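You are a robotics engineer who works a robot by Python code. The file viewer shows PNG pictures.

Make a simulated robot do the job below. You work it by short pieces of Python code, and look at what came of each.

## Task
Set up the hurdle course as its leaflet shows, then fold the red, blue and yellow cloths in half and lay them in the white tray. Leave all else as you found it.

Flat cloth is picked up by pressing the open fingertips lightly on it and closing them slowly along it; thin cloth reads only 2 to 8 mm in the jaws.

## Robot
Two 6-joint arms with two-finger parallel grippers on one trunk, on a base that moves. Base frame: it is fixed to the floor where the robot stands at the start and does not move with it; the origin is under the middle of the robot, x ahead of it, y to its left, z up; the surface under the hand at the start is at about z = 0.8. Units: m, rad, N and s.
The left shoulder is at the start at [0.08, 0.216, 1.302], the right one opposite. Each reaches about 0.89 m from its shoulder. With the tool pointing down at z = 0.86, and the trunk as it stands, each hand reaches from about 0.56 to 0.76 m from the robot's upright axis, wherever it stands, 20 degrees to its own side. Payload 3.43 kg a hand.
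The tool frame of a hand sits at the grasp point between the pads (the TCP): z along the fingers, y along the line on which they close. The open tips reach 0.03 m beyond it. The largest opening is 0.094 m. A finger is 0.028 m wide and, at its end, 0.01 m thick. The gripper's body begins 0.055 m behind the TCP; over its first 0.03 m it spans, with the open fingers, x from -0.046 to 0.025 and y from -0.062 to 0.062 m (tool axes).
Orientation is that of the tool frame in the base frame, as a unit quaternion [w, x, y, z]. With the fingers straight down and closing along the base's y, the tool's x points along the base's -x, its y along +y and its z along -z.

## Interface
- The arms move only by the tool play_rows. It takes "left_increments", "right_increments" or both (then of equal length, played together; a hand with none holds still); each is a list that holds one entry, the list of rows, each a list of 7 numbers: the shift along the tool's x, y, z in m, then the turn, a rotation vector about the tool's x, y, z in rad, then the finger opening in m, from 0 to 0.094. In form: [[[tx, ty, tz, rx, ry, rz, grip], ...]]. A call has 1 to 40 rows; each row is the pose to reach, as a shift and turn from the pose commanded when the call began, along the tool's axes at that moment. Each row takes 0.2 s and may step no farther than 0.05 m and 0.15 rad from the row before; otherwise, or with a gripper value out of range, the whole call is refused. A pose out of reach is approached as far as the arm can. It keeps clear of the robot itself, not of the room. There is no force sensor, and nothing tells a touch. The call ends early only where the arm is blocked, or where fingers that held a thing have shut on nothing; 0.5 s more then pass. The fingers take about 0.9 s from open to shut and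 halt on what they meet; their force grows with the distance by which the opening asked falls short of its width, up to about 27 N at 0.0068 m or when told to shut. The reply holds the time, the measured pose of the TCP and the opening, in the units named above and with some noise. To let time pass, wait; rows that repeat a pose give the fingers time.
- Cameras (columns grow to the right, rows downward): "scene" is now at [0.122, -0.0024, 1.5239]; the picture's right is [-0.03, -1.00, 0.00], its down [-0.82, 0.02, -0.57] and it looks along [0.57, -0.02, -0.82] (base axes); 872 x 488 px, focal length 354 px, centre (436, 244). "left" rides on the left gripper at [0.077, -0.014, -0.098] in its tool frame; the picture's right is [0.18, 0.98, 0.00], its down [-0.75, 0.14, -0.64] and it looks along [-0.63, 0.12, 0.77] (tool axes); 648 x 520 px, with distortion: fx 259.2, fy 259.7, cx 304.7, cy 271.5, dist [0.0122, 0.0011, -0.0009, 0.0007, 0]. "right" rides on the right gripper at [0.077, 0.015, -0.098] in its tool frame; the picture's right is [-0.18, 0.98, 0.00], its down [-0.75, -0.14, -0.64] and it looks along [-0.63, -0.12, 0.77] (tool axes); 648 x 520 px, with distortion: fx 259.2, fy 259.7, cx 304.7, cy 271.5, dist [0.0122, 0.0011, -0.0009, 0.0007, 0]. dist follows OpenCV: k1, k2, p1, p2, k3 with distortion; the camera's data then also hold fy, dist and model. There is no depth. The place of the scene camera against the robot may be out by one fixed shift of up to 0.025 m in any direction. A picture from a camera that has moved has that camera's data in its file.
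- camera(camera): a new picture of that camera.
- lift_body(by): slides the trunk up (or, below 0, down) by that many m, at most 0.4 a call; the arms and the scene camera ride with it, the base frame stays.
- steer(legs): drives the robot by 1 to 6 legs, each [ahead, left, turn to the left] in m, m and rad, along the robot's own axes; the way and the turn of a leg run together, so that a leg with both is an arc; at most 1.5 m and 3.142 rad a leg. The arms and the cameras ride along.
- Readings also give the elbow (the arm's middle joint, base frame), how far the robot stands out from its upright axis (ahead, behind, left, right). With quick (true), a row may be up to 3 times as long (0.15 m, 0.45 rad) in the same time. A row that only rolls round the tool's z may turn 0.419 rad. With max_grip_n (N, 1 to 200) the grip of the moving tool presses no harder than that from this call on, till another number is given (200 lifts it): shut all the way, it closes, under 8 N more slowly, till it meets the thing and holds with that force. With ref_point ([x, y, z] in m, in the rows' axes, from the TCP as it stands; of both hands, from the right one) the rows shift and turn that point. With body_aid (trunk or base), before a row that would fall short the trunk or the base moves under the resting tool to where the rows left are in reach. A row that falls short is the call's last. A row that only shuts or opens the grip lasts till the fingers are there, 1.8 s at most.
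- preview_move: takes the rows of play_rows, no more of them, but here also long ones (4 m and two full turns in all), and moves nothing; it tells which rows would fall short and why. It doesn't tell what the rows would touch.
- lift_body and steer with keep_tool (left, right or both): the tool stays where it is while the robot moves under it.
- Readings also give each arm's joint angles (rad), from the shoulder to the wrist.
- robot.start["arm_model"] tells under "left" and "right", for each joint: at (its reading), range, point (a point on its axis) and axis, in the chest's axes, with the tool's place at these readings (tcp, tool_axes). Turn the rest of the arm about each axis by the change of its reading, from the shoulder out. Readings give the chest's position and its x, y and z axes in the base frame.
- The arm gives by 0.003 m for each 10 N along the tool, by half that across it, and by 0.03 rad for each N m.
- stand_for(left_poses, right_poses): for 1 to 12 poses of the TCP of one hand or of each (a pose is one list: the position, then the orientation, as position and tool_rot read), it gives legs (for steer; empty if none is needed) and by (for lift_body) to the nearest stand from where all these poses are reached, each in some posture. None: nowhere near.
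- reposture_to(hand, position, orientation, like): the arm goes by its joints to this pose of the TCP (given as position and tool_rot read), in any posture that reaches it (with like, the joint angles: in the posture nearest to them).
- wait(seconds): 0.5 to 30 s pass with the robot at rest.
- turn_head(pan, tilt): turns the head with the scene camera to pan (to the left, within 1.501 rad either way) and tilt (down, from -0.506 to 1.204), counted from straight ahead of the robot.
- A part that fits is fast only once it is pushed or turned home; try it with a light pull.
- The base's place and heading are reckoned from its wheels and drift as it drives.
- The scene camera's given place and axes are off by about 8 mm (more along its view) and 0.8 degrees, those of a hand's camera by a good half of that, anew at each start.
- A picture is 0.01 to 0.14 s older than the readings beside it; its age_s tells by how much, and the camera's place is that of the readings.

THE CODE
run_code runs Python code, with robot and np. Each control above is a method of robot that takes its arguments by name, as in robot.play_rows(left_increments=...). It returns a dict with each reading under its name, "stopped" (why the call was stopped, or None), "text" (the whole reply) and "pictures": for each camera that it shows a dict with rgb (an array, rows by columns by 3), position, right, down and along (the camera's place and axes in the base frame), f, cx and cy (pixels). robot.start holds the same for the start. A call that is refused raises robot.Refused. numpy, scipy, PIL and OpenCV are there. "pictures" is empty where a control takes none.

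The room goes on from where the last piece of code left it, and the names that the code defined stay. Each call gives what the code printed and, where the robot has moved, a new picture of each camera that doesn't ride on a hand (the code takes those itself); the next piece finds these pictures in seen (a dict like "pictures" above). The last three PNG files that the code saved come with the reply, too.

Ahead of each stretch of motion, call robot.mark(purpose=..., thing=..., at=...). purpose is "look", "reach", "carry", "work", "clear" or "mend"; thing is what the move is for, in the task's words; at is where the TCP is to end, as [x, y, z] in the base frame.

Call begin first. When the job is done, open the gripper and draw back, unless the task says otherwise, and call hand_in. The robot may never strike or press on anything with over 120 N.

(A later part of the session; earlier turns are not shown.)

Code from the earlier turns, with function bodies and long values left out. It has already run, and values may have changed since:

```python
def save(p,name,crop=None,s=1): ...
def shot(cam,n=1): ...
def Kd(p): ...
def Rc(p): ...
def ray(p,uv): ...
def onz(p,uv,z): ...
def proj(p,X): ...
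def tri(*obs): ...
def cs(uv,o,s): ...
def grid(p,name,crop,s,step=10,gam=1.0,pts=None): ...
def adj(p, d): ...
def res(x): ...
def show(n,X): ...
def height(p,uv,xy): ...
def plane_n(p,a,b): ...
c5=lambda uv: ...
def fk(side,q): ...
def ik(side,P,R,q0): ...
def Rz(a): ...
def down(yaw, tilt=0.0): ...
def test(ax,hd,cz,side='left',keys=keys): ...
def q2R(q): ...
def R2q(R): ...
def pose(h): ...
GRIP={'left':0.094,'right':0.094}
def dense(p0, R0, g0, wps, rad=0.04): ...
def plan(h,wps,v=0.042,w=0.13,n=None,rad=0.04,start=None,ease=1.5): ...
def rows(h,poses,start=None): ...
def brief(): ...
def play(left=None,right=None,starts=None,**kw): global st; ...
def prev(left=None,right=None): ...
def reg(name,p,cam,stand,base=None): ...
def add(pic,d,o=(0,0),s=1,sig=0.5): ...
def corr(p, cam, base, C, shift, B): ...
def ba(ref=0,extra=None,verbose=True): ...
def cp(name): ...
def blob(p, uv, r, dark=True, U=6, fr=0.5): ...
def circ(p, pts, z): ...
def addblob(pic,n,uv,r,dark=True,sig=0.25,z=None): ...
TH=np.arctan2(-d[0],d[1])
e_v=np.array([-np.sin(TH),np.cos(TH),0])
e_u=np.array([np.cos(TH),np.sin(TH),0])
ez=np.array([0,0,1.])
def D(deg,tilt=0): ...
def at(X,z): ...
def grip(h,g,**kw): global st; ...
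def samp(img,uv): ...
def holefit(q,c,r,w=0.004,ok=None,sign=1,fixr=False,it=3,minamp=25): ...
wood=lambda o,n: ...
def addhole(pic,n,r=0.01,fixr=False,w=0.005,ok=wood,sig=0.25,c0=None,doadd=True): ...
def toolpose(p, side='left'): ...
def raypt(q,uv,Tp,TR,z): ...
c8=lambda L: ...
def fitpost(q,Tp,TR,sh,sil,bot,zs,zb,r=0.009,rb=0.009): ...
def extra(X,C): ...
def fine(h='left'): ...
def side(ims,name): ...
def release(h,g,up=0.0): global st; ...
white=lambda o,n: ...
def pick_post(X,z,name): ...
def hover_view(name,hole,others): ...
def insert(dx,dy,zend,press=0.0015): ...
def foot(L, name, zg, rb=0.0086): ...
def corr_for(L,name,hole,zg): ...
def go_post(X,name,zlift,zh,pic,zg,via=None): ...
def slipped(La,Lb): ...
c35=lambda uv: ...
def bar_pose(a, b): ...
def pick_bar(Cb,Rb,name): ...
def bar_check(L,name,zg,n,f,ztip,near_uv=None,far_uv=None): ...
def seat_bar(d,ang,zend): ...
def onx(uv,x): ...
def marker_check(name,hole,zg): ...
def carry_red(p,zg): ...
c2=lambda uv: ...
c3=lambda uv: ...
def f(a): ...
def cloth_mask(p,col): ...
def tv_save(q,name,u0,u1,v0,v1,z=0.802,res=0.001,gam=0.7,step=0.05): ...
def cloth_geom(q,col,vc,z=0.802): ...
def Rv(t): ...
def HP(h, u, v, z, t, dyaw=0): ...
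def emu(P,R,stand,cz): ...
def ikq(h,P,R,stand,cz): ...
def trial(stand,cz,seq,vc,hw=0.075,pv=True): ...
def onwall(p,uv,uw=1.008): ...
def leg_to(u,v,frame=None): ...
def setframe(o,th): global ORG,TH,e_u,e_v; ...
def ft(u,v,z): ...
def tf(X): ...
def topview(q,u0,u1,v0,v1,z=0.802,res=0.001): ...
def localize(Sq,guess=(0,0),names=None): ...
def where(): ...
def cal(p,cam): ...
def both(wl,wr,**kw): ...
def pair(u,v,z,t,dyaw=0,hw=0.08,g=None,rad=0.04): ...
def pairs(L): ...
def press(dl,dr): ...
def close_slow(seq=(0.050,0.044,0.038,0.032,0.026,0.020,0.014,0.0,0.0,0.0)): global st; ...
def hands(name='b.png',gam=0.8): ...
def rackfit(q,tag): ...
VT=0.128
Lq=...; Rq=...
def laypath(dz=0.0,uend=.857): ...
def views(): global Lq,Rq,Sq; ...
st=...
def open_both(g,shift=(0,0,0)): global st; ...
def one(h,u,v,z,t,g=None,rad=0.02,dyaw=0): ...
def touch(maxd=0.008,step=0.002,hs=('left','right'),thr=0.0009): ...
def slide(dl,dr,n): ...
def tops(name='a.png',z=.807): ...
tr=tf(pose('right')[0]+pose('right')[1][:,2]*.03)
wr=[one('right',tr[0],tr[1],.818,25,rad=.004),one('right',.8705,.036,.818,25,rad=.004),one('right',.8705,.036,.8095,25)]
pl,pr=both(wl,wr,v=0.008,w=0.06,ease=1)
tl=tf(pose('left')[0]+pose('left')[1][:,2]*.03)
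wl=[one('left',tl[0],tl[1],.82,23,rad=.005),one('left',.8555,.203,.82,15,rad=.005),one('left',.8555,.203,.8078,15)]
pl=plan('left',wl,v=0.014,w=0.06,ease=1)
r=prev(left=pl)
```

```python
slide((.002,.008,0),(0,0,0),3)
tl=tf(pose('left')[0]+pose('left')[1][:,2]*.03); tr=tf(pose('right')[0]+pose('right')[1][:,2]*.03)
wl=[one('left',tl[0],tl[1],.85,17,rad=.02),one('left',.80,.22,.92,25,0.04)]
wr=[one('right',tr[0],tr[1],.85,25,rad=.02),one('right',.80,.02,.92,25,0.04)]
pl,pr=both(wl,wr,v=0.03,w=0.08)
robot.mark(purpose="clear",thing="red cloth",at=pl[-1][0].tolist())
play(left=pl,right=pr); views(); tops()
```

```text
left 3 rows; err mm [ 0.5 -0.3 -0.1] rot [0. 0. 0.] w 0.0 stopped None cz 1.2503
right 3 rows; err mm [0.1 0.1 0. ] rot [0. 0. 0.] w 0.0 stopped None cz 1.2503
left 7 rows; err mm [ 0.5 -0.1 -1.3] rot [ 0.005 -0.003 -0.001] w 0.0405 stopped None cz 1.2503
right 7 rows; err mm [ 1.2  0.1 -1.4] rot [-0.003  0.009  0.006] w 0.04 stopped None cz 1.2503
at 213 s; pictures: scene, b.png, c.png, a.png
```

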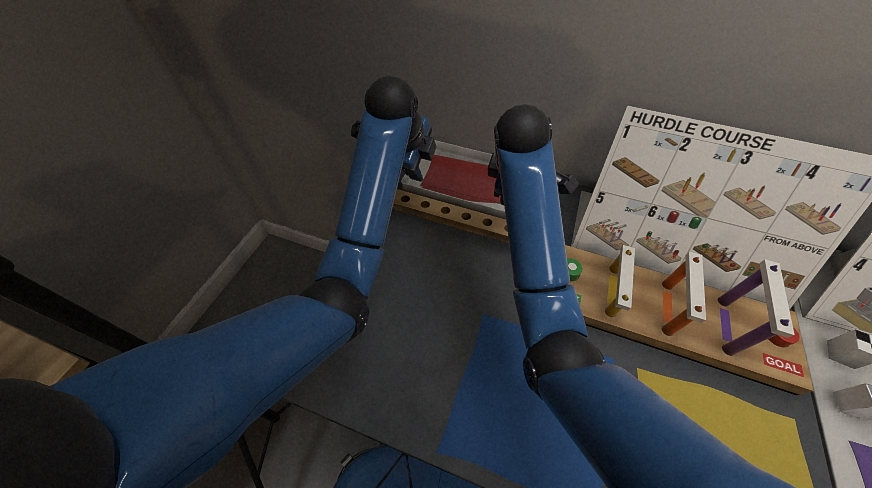

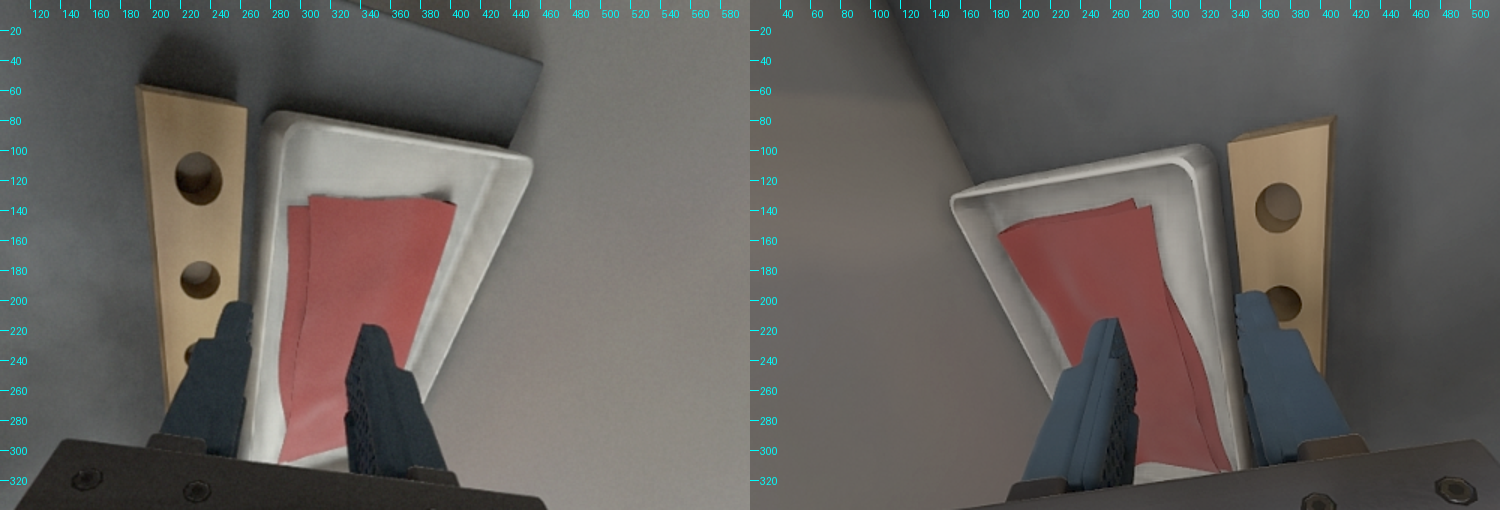

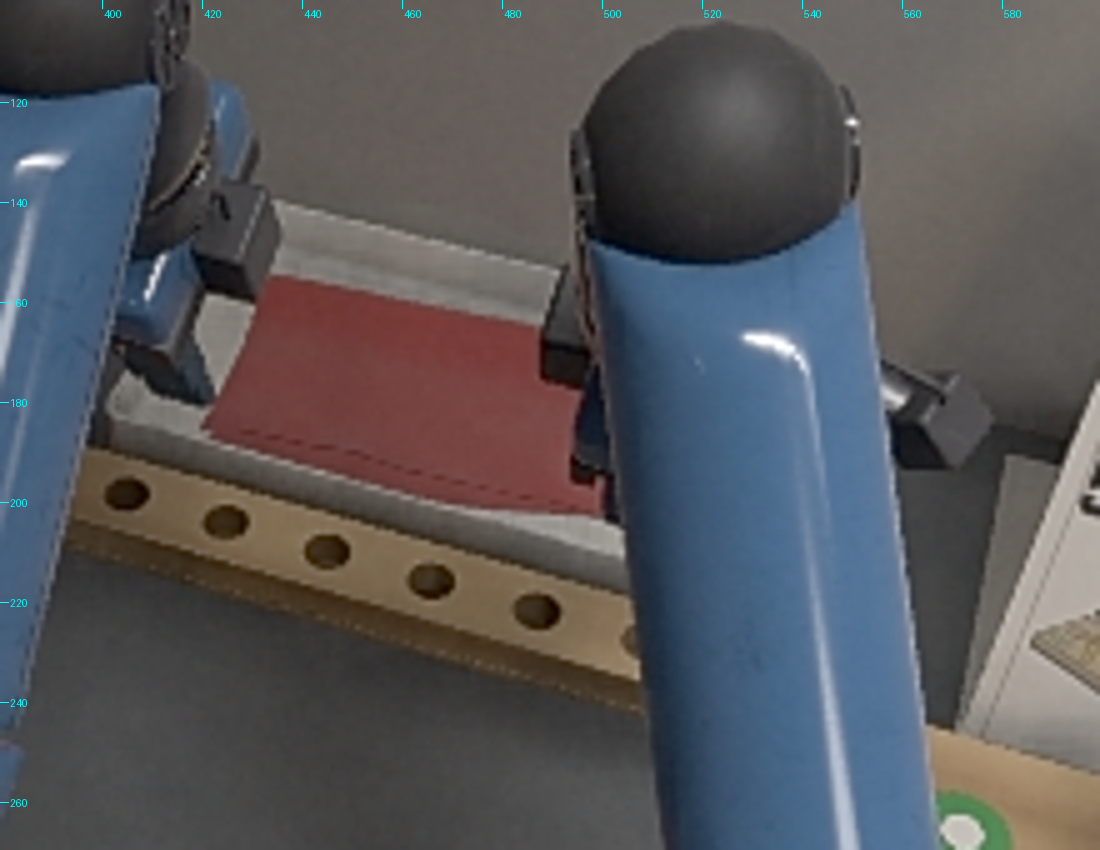

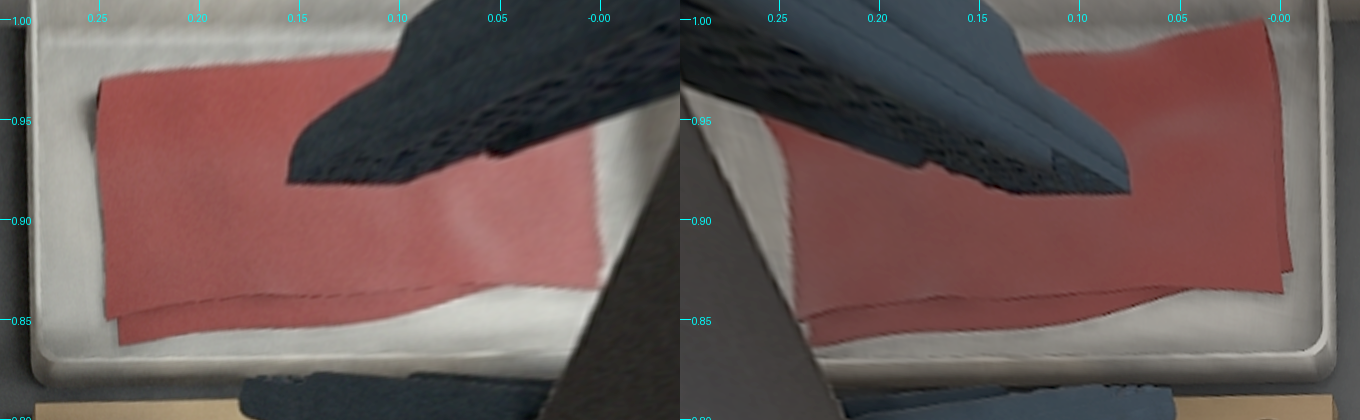

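```python
b=st['robot x, y, heading']; SN=(*tf([b[0],b[1],0])[:2],np.degrees(b[2]-TH)); print(SN)
def trial2(stand,cz,seq,hw,pv=True,show=True):
    out={}
    for h,sg in(('left',1),('right',-1)):
        ps=[]
        for (u,v,z,t) in seq:
            P_,R_=HP(h,u,v+sg*hw,z,t)
            if show: print('  ',h,(u,v,z,t),*ikq(h,P_,R_,stand,cz))
            ps.append((*emu(P_,R_,stand,cz),0.04))
        out[h]=ps
    if pv: prev(**out)
trial2(SN,1.325,[(.565,-.126,.84,6),(.55,-.126,.80,0),(.575,-.11,.85,9),(.595,-.04,.92,20),(.61,.06,1.0,31),(.68,.128,1.06,38),(.855,.128,1.045,40),(.972,.128,.905,45),(.888,.128,.838,32)],0.098)
```

```text
(np.float64(0.14768007861901114), np.float64(-0.048498019425456895), np.float64(9.42879746128617))
   left (0.565, -0.126, 0.84, 6) [-0.7   0.18  0.    1.82 -0.06 -1.91 -1.06] 0.0 [0.28 0.13 0.98]
   left (0.55, -0.126, 0.8, 0) [-0.68  0.17  0.    1.7   0.   -1.88 -1.05] 0.0 [0.28 0.13 0.97]
   left (0.575, -0.11, 0.85, 9) [-0.66  0.16  0.    1.87 -0.08 -1.89 -1.1 ] 0.0 [0.27 0.13 0.97]
   left (0.595, -0.04, 0.92, 20) [-0.52  0.11  0.    2.15 -0.13 -1.92 -1.28] 0.0 [0.26 0.15 0.97]
   left (0.61, 0.06, 1.0, 31) [-0.23  0.12  0.    2.38 -0.04 -1.96 -1.53] 0.0 [0.27 0.17 0.97]
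   left (0.68, 0.128, 1.06, 38) [-0.02  0.32  0.    2.27  0.09 -1.93 -1.65] 0.0 [0.34 0.2  0.99]
   left (0.855, 0.128, 1.045, 40) [-0.07  0.63  0.    1.61  0.06 -1.55 -1.64] 0.0 [0.43 0.2  1.06]
   left (0.972, 0.128, 0.905, 45) [-0.09  0.87  0.    0.66  0.08 -0.75 -1.69] 0.0 [0.49 0.2  1.12]
   left (0.888, 0.128, 0.838, 32) [-0.08  0.68  0.    0.92  0.05 -1.04 -1.67] 0.0 [0.45 0.2  1.07]
   right (0.565, -0.126, 0.84, 6) [ 0.08 -0.16  0.    2.2  -0.01 -1.94 -1.49] 0.0 [ 0.24 -0.25  0.96]
   right (0.55, -0.126, 0.8, 0) [ 0.08 -0.16  0.    2.08 -0.   -1.92 -1.49] 0.0 [ 0.24 -0.25  0.96]
   right (0.575, -0.11, 0.85, 9) [ 0.02 -0.15  0.    2.22 -0.02 -1.92 -1.44] 0.0 [ 0.25 -0.25  0.96]
   right (0.595, -0.04, 0.92, 20) [-0.25 -0.07  0.    2.35 -0.15 -1.96 -1.24] 0.0 [ 0.27 -0.24  0.96]
   right (0.61, 0.06, 1.0, 31) [-0.58  0.11  0.    2.35 -0.4  -1.99 -1.08] 0.01 [ 0.32 -0.2   0.97]
   right (0.68, 0.128, 1.06, 38) [-0.63  0.41  0.    2.12 -0.5  -1.98 -1.11] 0.0 [ 0.39 -0.12  1.01]
   right (0.855, 0.128, 1.045, 40) [-0.4   0.65  0.    1.58 -0.35 -1.61 -1.14] 0.0 [ 0.47 -0.12  1.06]
   right (0.972, 0.128, 0.905, 45) [-0.31  0.84  0.    0.73 -0.43 -0.88 -0.94] 0.0 [ 0.52 -0.11  1.11]
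   right (0.888, 0.128, 0.838, 32) [-0.34  0.67  0.    0.92 -0.29 -1.12 -1.  ] 0.0 [ 0.48 -0.12  1.07]
right hand would fall short: row 5 (row 5: joint 5 at its end (1 is at the shoulder); short by 0.012 m and 0.017 rad; another posture of the arm reaches the last pose; with body_aid the robot looks for a place from which the rows are in reach)
at 213 s; pictures: scene
```

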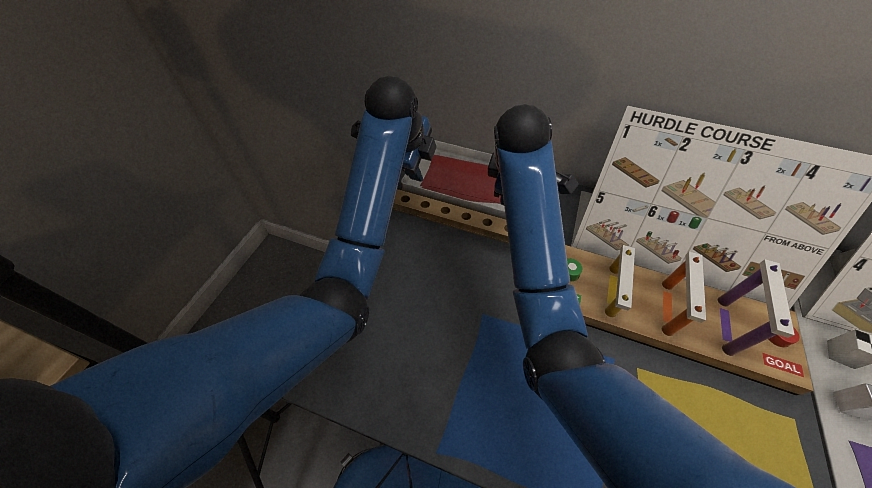

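```python
HW=0.098
robot.mark(purpose="reach",thing="blue cloth",at=HP('left',.55,-.028,.80,0)[0].tolist())
st=robot.lift_body(by=0.075); where()
if st['stopped'] is None:
    W=[pair(.63,.07,.93,22,0,HW,g=0.046,rad=.05),pair(.585,-.04,.885,15,0,HW,rad=.04),pair(.556,-.126,.84,7,0,HW)]
    pl,pr=both(*pairs(W),v=0.04,w=0.1)
    r=prev(left=pl,right=pr)
    if 'fall short' not in r['text']:
        play(left=pl,right=pr); brief()
        Lq=cal(shot('left',4),'left'); Rq=cal(shot('right',4),'right')
        side([tv_save(Lq,None,.30,.68,-.16,.06,res=0.0005),tv_save(Rq,None,.30,.68,-.31,-.09,res=0.0005)],'a.png'); hands()
```

```text
axis [ 0.148 -0.048] heading 9.4 chest 1.3243 stopped None
every row is in reach
left 12 rows; err mm [ 0.3 -0.4  0. ] rot [-0.001 -0.003 -0.001] w 0.0463 stopped None cz 1.3243
right 12 rows; err mm [ 0.2  0.6 -0.9] rot [ 0.006 -0.004  0.   ] w 0.0461 stopped None cz 1.3243
t 217.2 stopped None chest z 1.3243 base [0.1516, -0.0133, 0.376]
  left [0.5433 0.0913 0.8698] tf [ 0.5526 -0.0284  0.8698] w 0.0463 q [-0.705, 0.154, 0.0, 1.855, -0.068, -1.901, -1.051]
  right [ 0.5843 -0.0994  0.8689] tf [ 0.5527 -0.2235  0.8689] w 0.0461 q [0.07, -0.183, 0.0, 2.224, -0.005, -1.915, -1.485]
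at 217 s; pictures: scene, a.png, b.png
```

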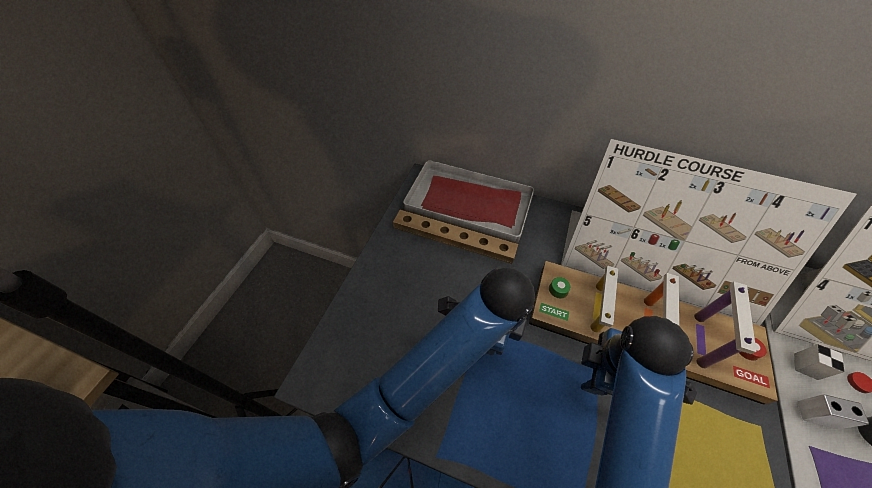

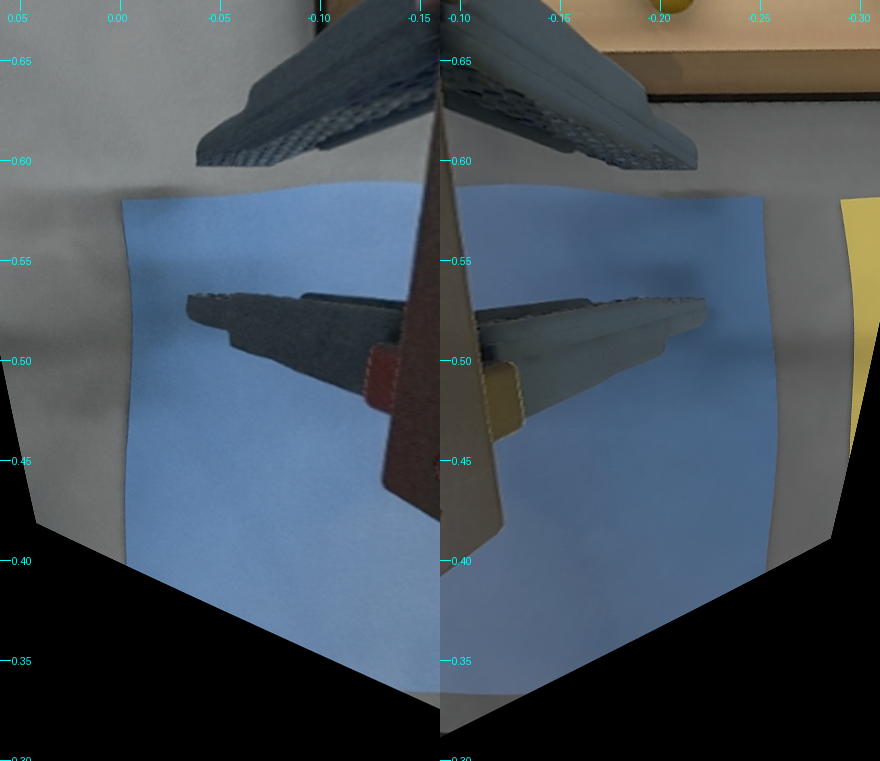

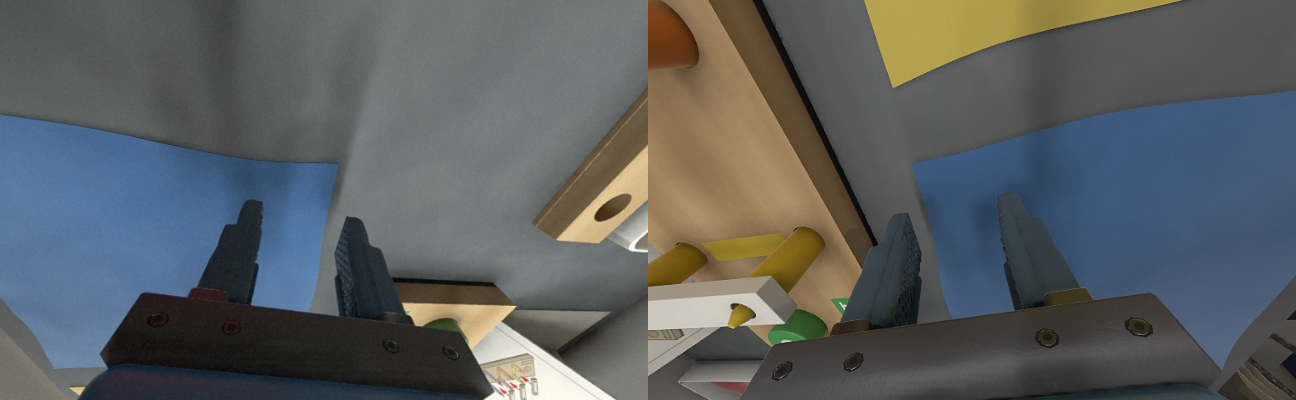

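```python
W=[pair(.549,-.1265,.812,0,0,HW,rad=.008),pair(.549,-.1265,.7992,0,0,HW)]
pl,pr=both(*pairs(W),v=0.012)
r=prev(left=pl,right=pr)
if 'fall short' not in r['text']:
    play(left=pl,right=pr)
    zl,zr=pose('left')[0][2],pose('right')[0][2]; print(zl,zr)
    if min(zl,zr)>0.8303:
        robot.mark(purpose="work",thing="blue cloth",at=pose('left')[0].tolist())
        close_slow((0.040,0.034,0.027,0.020,0.014,0.0))
    Lq=cal(shot('left',4),'left'); Rq=cal(shot('right',4),'right')
    side([grid(Lq,None,(200,120,400,300),3.5,20,0.7),grid(Rq,None,(200,120,400,300),3.5,20,0.7)],'a.png'); hands()
```

```text
every row is in reach
left 5 rows; err mm [-0.6  0.3  2.4] rot [ 0.005 -0.004  0.004] w 0.0463 stopped None cz 1.3246
right 5 rows; err mm [-0.2 -0.2  2.1] rot [-0.003 -0.    -0.   ] w 0.0461 stopped None cz 1.3246
0.8316 0.8313
t 226.3 stopped None chest z 1.3244 base [0.1516, -0.0133, 0.376]
  left [0.5398 0.0904 0.8315] tf [ 0.549  -0.0286  0.8315] w 0.0025 q [-0.675, 0.182, 0.0, 1.7, 0.003, -1.883, -1.049]
  right [ 0.5809 -0.1009  0.8312] tf [ 0.549  -0.2242  0.8312] w 0.0038 q [0.07, -0.154, 0.0, 2.079, -0.009, -1.918, -1.48]
at 226 s; pictures: scene, a.png, b.png
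```

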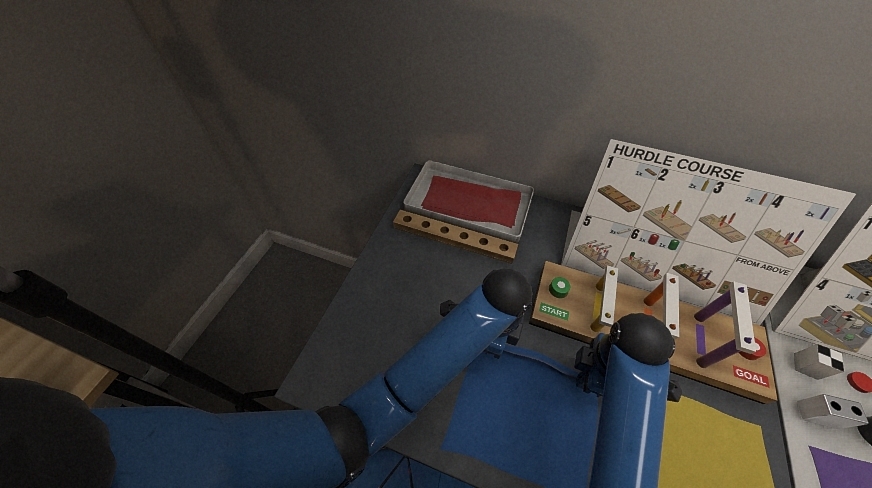

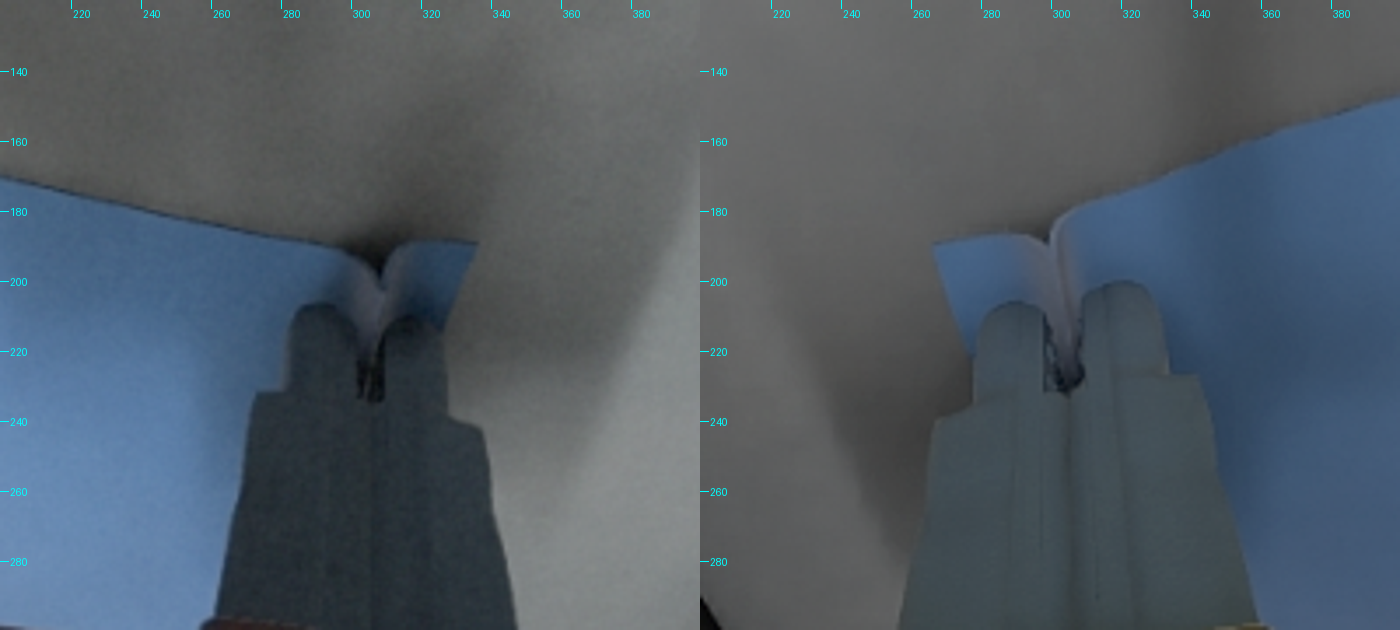

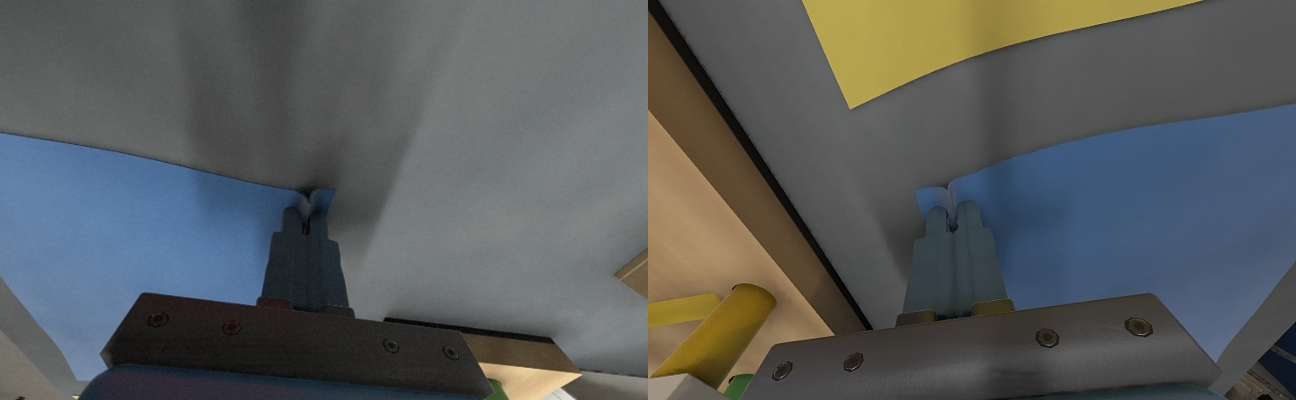

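```python
W=[pair(.562,-.12,.85,9,0,HW,rad=.02),pair(.59,-.035,.92,21,0,HW),pair(.62,.075,1.0,34,0,HW),pair(.72,VT,1.06,40,0,HW)]
pl,pr=both(*pairs(W),v=0.028,w=0.08)
r=prev(left=pl,right=pr)
if 'fall short' not in r['text']:
    robot.mark(purpose="carry",thing="blue cloth",at=pl[-1][0].tolist())
    play(left=pl,right=pr); brief()
    Lq=cal(shot('left',4),'left'); Rq=cal(shot('right',4),'right'); Sq=cal(shot('scene',6),'scene')
    side([grid(Lq,None,(100,0,450,330),2,20,0.7),grid(Rq,None,(170,0,520,330),2,20,0.7)],'b.png')
    grid(Sq,'c.png',(340,100,600,320),4,20,0.7)
```

```text
every row is in reach
left 17 rows; err mm [-0.9 -0.6 -0.3] rot [0.007 0.002 0.002] w 0.0025 stopped None cz 1.3243
right 17 rows; err mm [ 0.4 -0.6 -1.6] rot [0.    0.007 0.002] w 0.0025 stopped None cz 1.3243
t 230.2 stopped None chest z 1.3243 base [0.1516, -0.0133, 0.376]
  left [0.6338 0.3705 1.0827] tf [0.6997 0.2256 1.0827] w 0.0025 q [-0.035, 0.379, 0.0, 2.15, 0.075, -1.833, -1.649]
  right [0.6762 0.1789 1.0814] tf [0.7009 0.0293 1.0814] w 0.0025 q [-0.567, 0.45, 0.0, 2.018, -0.457, -1.88, -1.121]
at 232 s; pictures: scene, b.png, c.png
```

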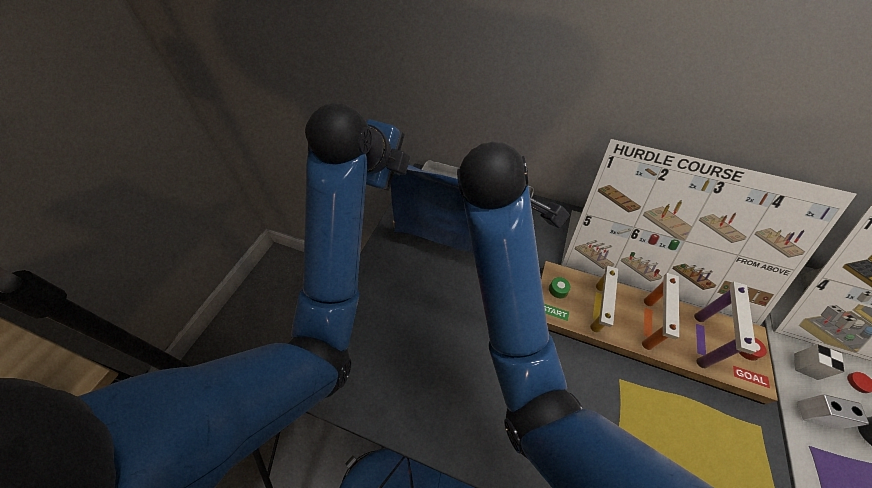

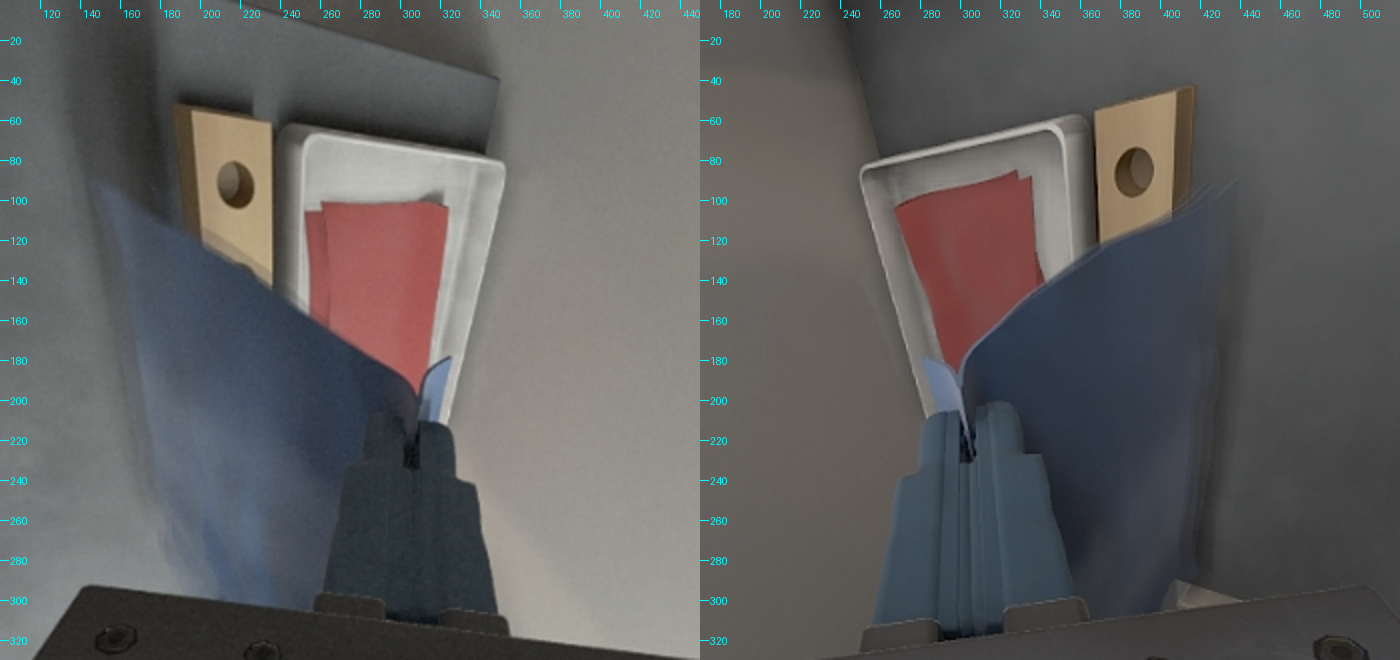

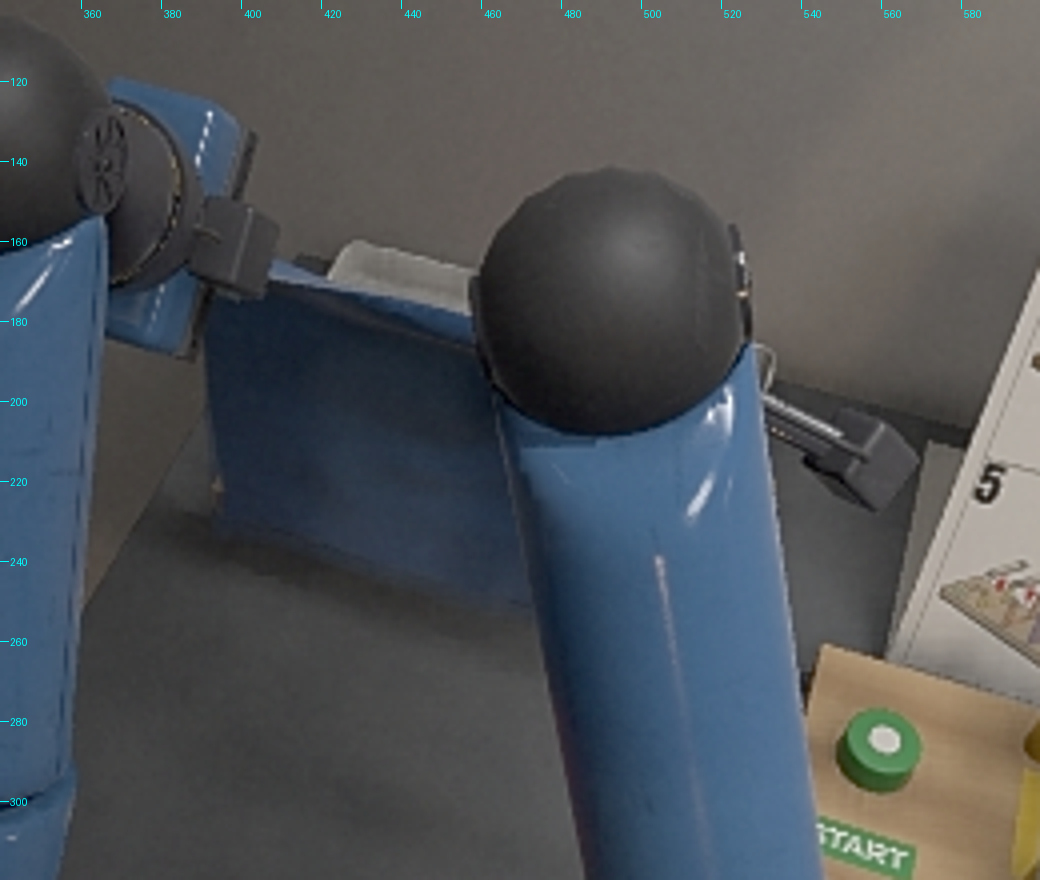

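```python
views()
where()
```

```text
axis [ 0.148 -0.048] heading 9.4 chest 1.3243 stopped None
at 233 s; pictures: b.png, c.png
```

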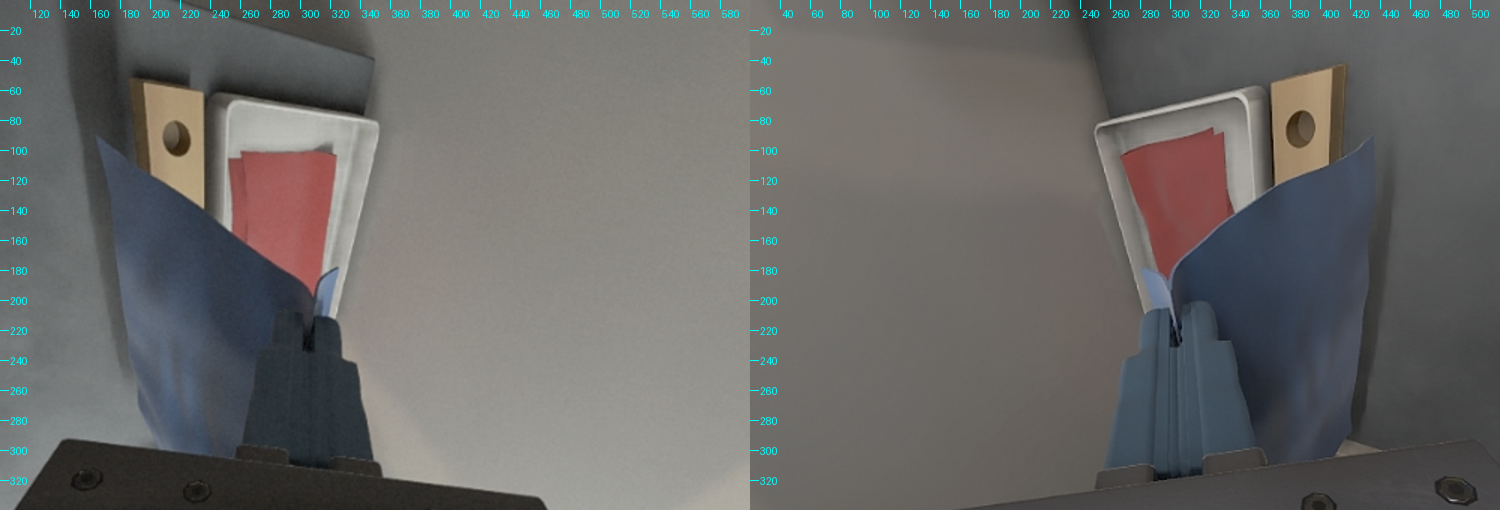

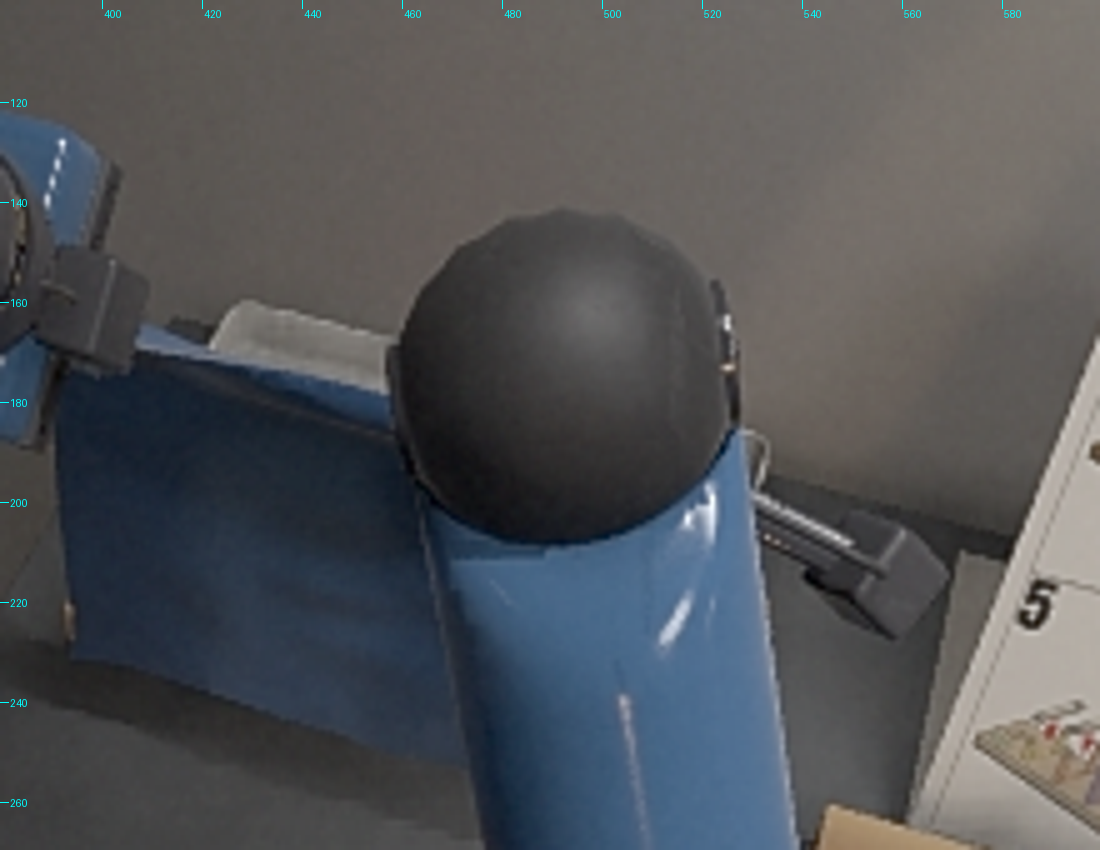

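```python
try:
    X=tri([(Lq,(164.5,90)),(Sq,(394,231.5))]); print(X)
except Exception as e: print('err',e)
brief()
```

```text
err tuple indices must be integers or slices, not str
t 230.2 stopped None chest z 1.3243 base [0.1516, -0.0133, 0.376]
  left [0.6338 0.3705 1.0827] tf [0.6997 0.2256 1.0827] w 0.0025 q [-0.035, 0.379, 0.0, 2.15, 0.075, -1.833, -1.649]
  right [0.6762 0.1789 1.0814] tf [0.7009 0.0293 1.0814] w 0.0025 q [-0.567, 0.45, 0.0, 2.018, -0.457, -1.88, -1.121]
at 233 s; pictures: none, as the robot has not moved
```

```python
X,e=tri((Lq,(164.5,90)),(Sq,(394,231.5))); print('bottom-left',tf(X),e)
for z in (0.845,0.85,0.855,0.86):
    print(z,tf(onz(Lq,(164.5,90),z)).round(3),tf(onz(Rq,(437.5,90),z)).round(3),tf(onz(Sq,(394,231.5),z)).round(3))
W=[pair(.80,VT,1.062,40,0,HW,rad=0.04),pair(.852,VT,1.055,40,0,HW,rad=0.01)]
pl,pr=both(*pairs(W),v=0.016,w=0.06); print(len(pl)); r=prev(left=pl,right=pr)
```

```text
bottom-left [0.7159 0.2552 0.8523] [0.0001, 0.0001]
0.845 [0.718 0.254 0.845] [0.724 0.007 0.845] [0.721 0.258 0.845]
0.85 [0.716 0.255 0.85 ] [0.722 0.006 0.85 ] [0.718 0.256 0.85 ]
0.855 [0.715 0.256 0.855] [0.72  0.005 0.855] [0.714 0.254 0.855]
0.86 [0.713 0.257 0.86 ] [0.719 0.004 0.86 ] [0.711 0.252 0.86 ]
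10
every row is in reach
at 233 s; pictures: scene
```

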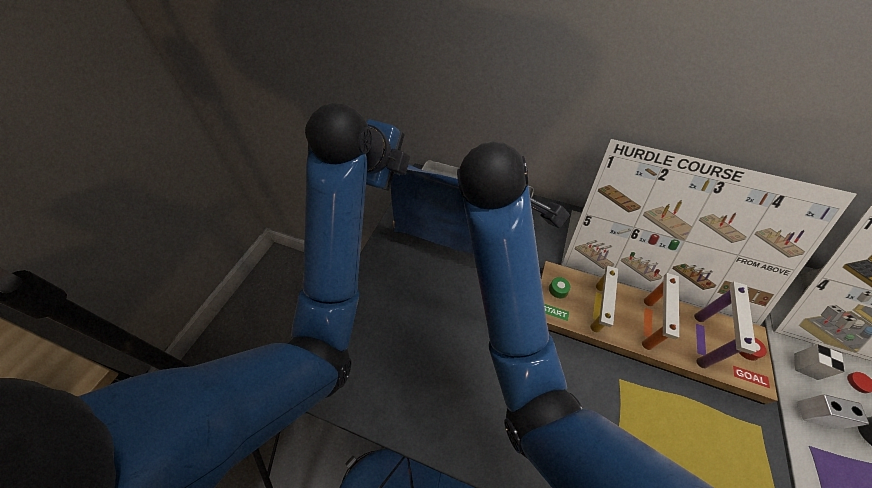

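```python
robot.mark(purpose='carry',thing='blue cloth',at=[float(x) for x in ft(0.85,VT,1.03)])
W=[pair(.80,VT,1.060,40,0,HW,rad=0.04),pair(.846,VT,1.054,40,0,HW,rad=0.012),pair(.850,VT,1.022,40,0,HW,rad=0.008),pair(.866,VT,1.004,40,0,HW)]
pl,pr=both(*pairs(W),v=0.014,w=0.06,ease=2.5); print(len(pl)); r=prev(left=pl,right=pr)
if 'fall short' not in r['text']:
    play(left=pl,right=pr)
    views(); tops()
```

```text
16
every row is in reach
left 16 rows; err mm [ 1.  -0.1 -0.9] rot [-0.    -0.     0.001] w 0.0025 stopped None cz 1.3243
right 16 rows; err mm [ 0.8  0.1 -0.2] rot [ 0.005  0.002 -0.002] w 0.0025 stopped None cz 1.3243
at 237 s; pictures: scene, b.png, c.png, a.png
```

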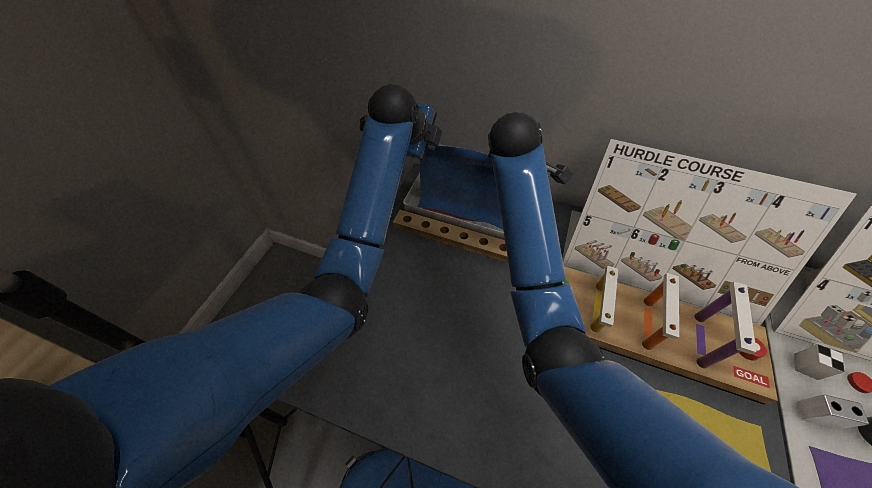

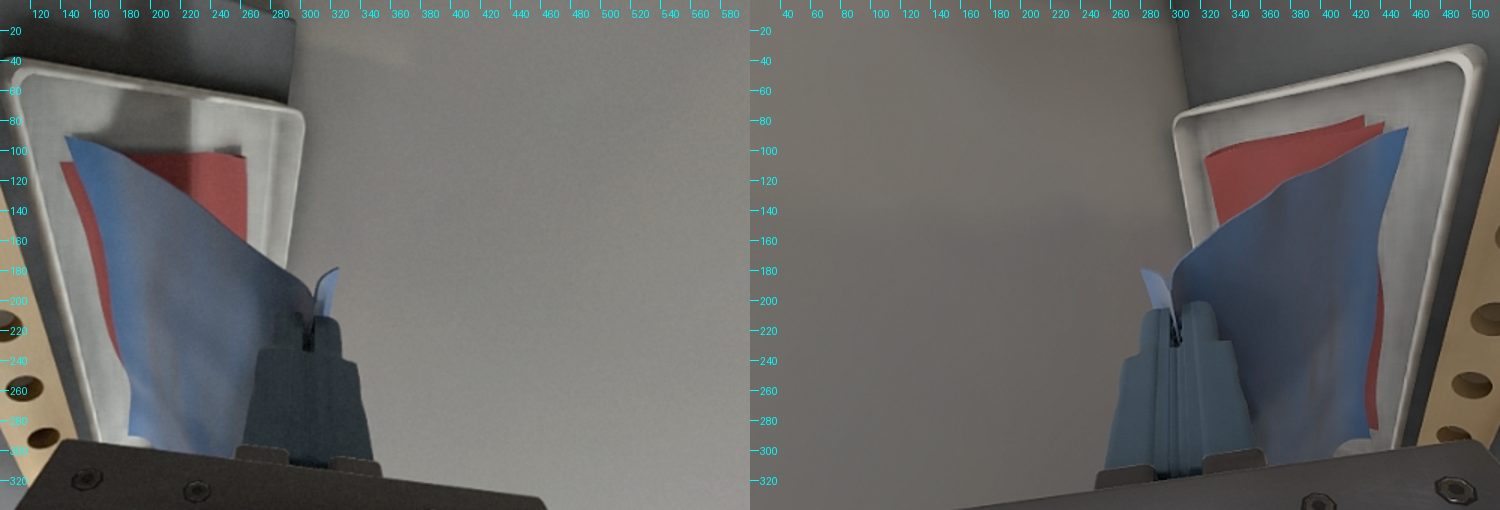

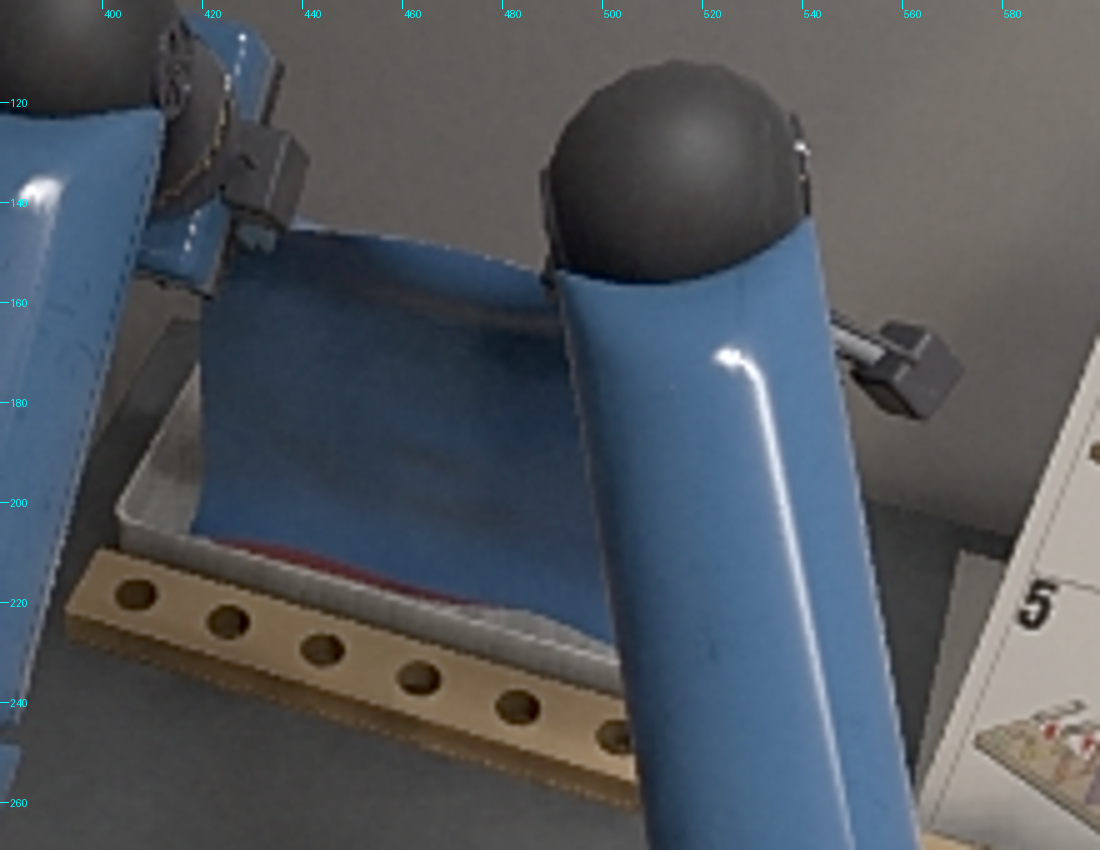

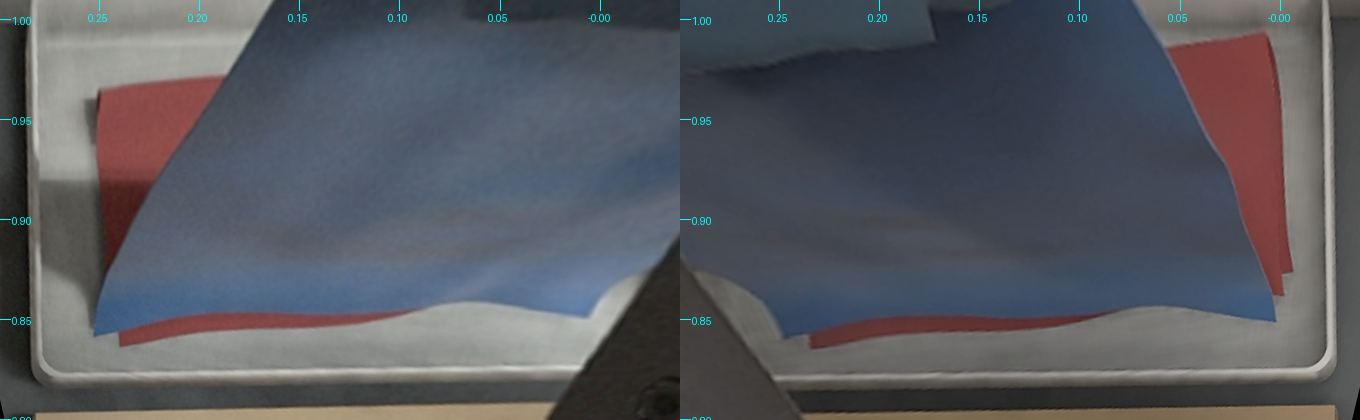

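```python
robot.mark(purpose='work',thing='blue cloth',at=[float(x) for x in ft(0.95,VT,0.925)])
W=[pair(.92,VT,0.953,42,0,HW,rad=0.04),pair(.972,VT,0.902,45,0,HW)]
pl,pr=both(*pairs(W),v=0.016,w=0.06,ease=2); print(len(pl)); r=prev(left=pl,right=pr)
if 'fall short' not in r['text']:
    play(left=pl,right=pr)
    views(); tops()
```

```text
12
every row is in reach
left 12 rows; err mm [-0.3 -0.   0.5] rot [-0.001 -0.003 -0.002] w 0.0025 stopped None cz 1.3243
right 12 rows; err mm [-0.   0.2  0.2] rot [-0.001 -0.003 -0.   ] w 0.0025 stopped None cz 1.3243
at 240 s; pictures: scene, b.png, c.png, a.png
```

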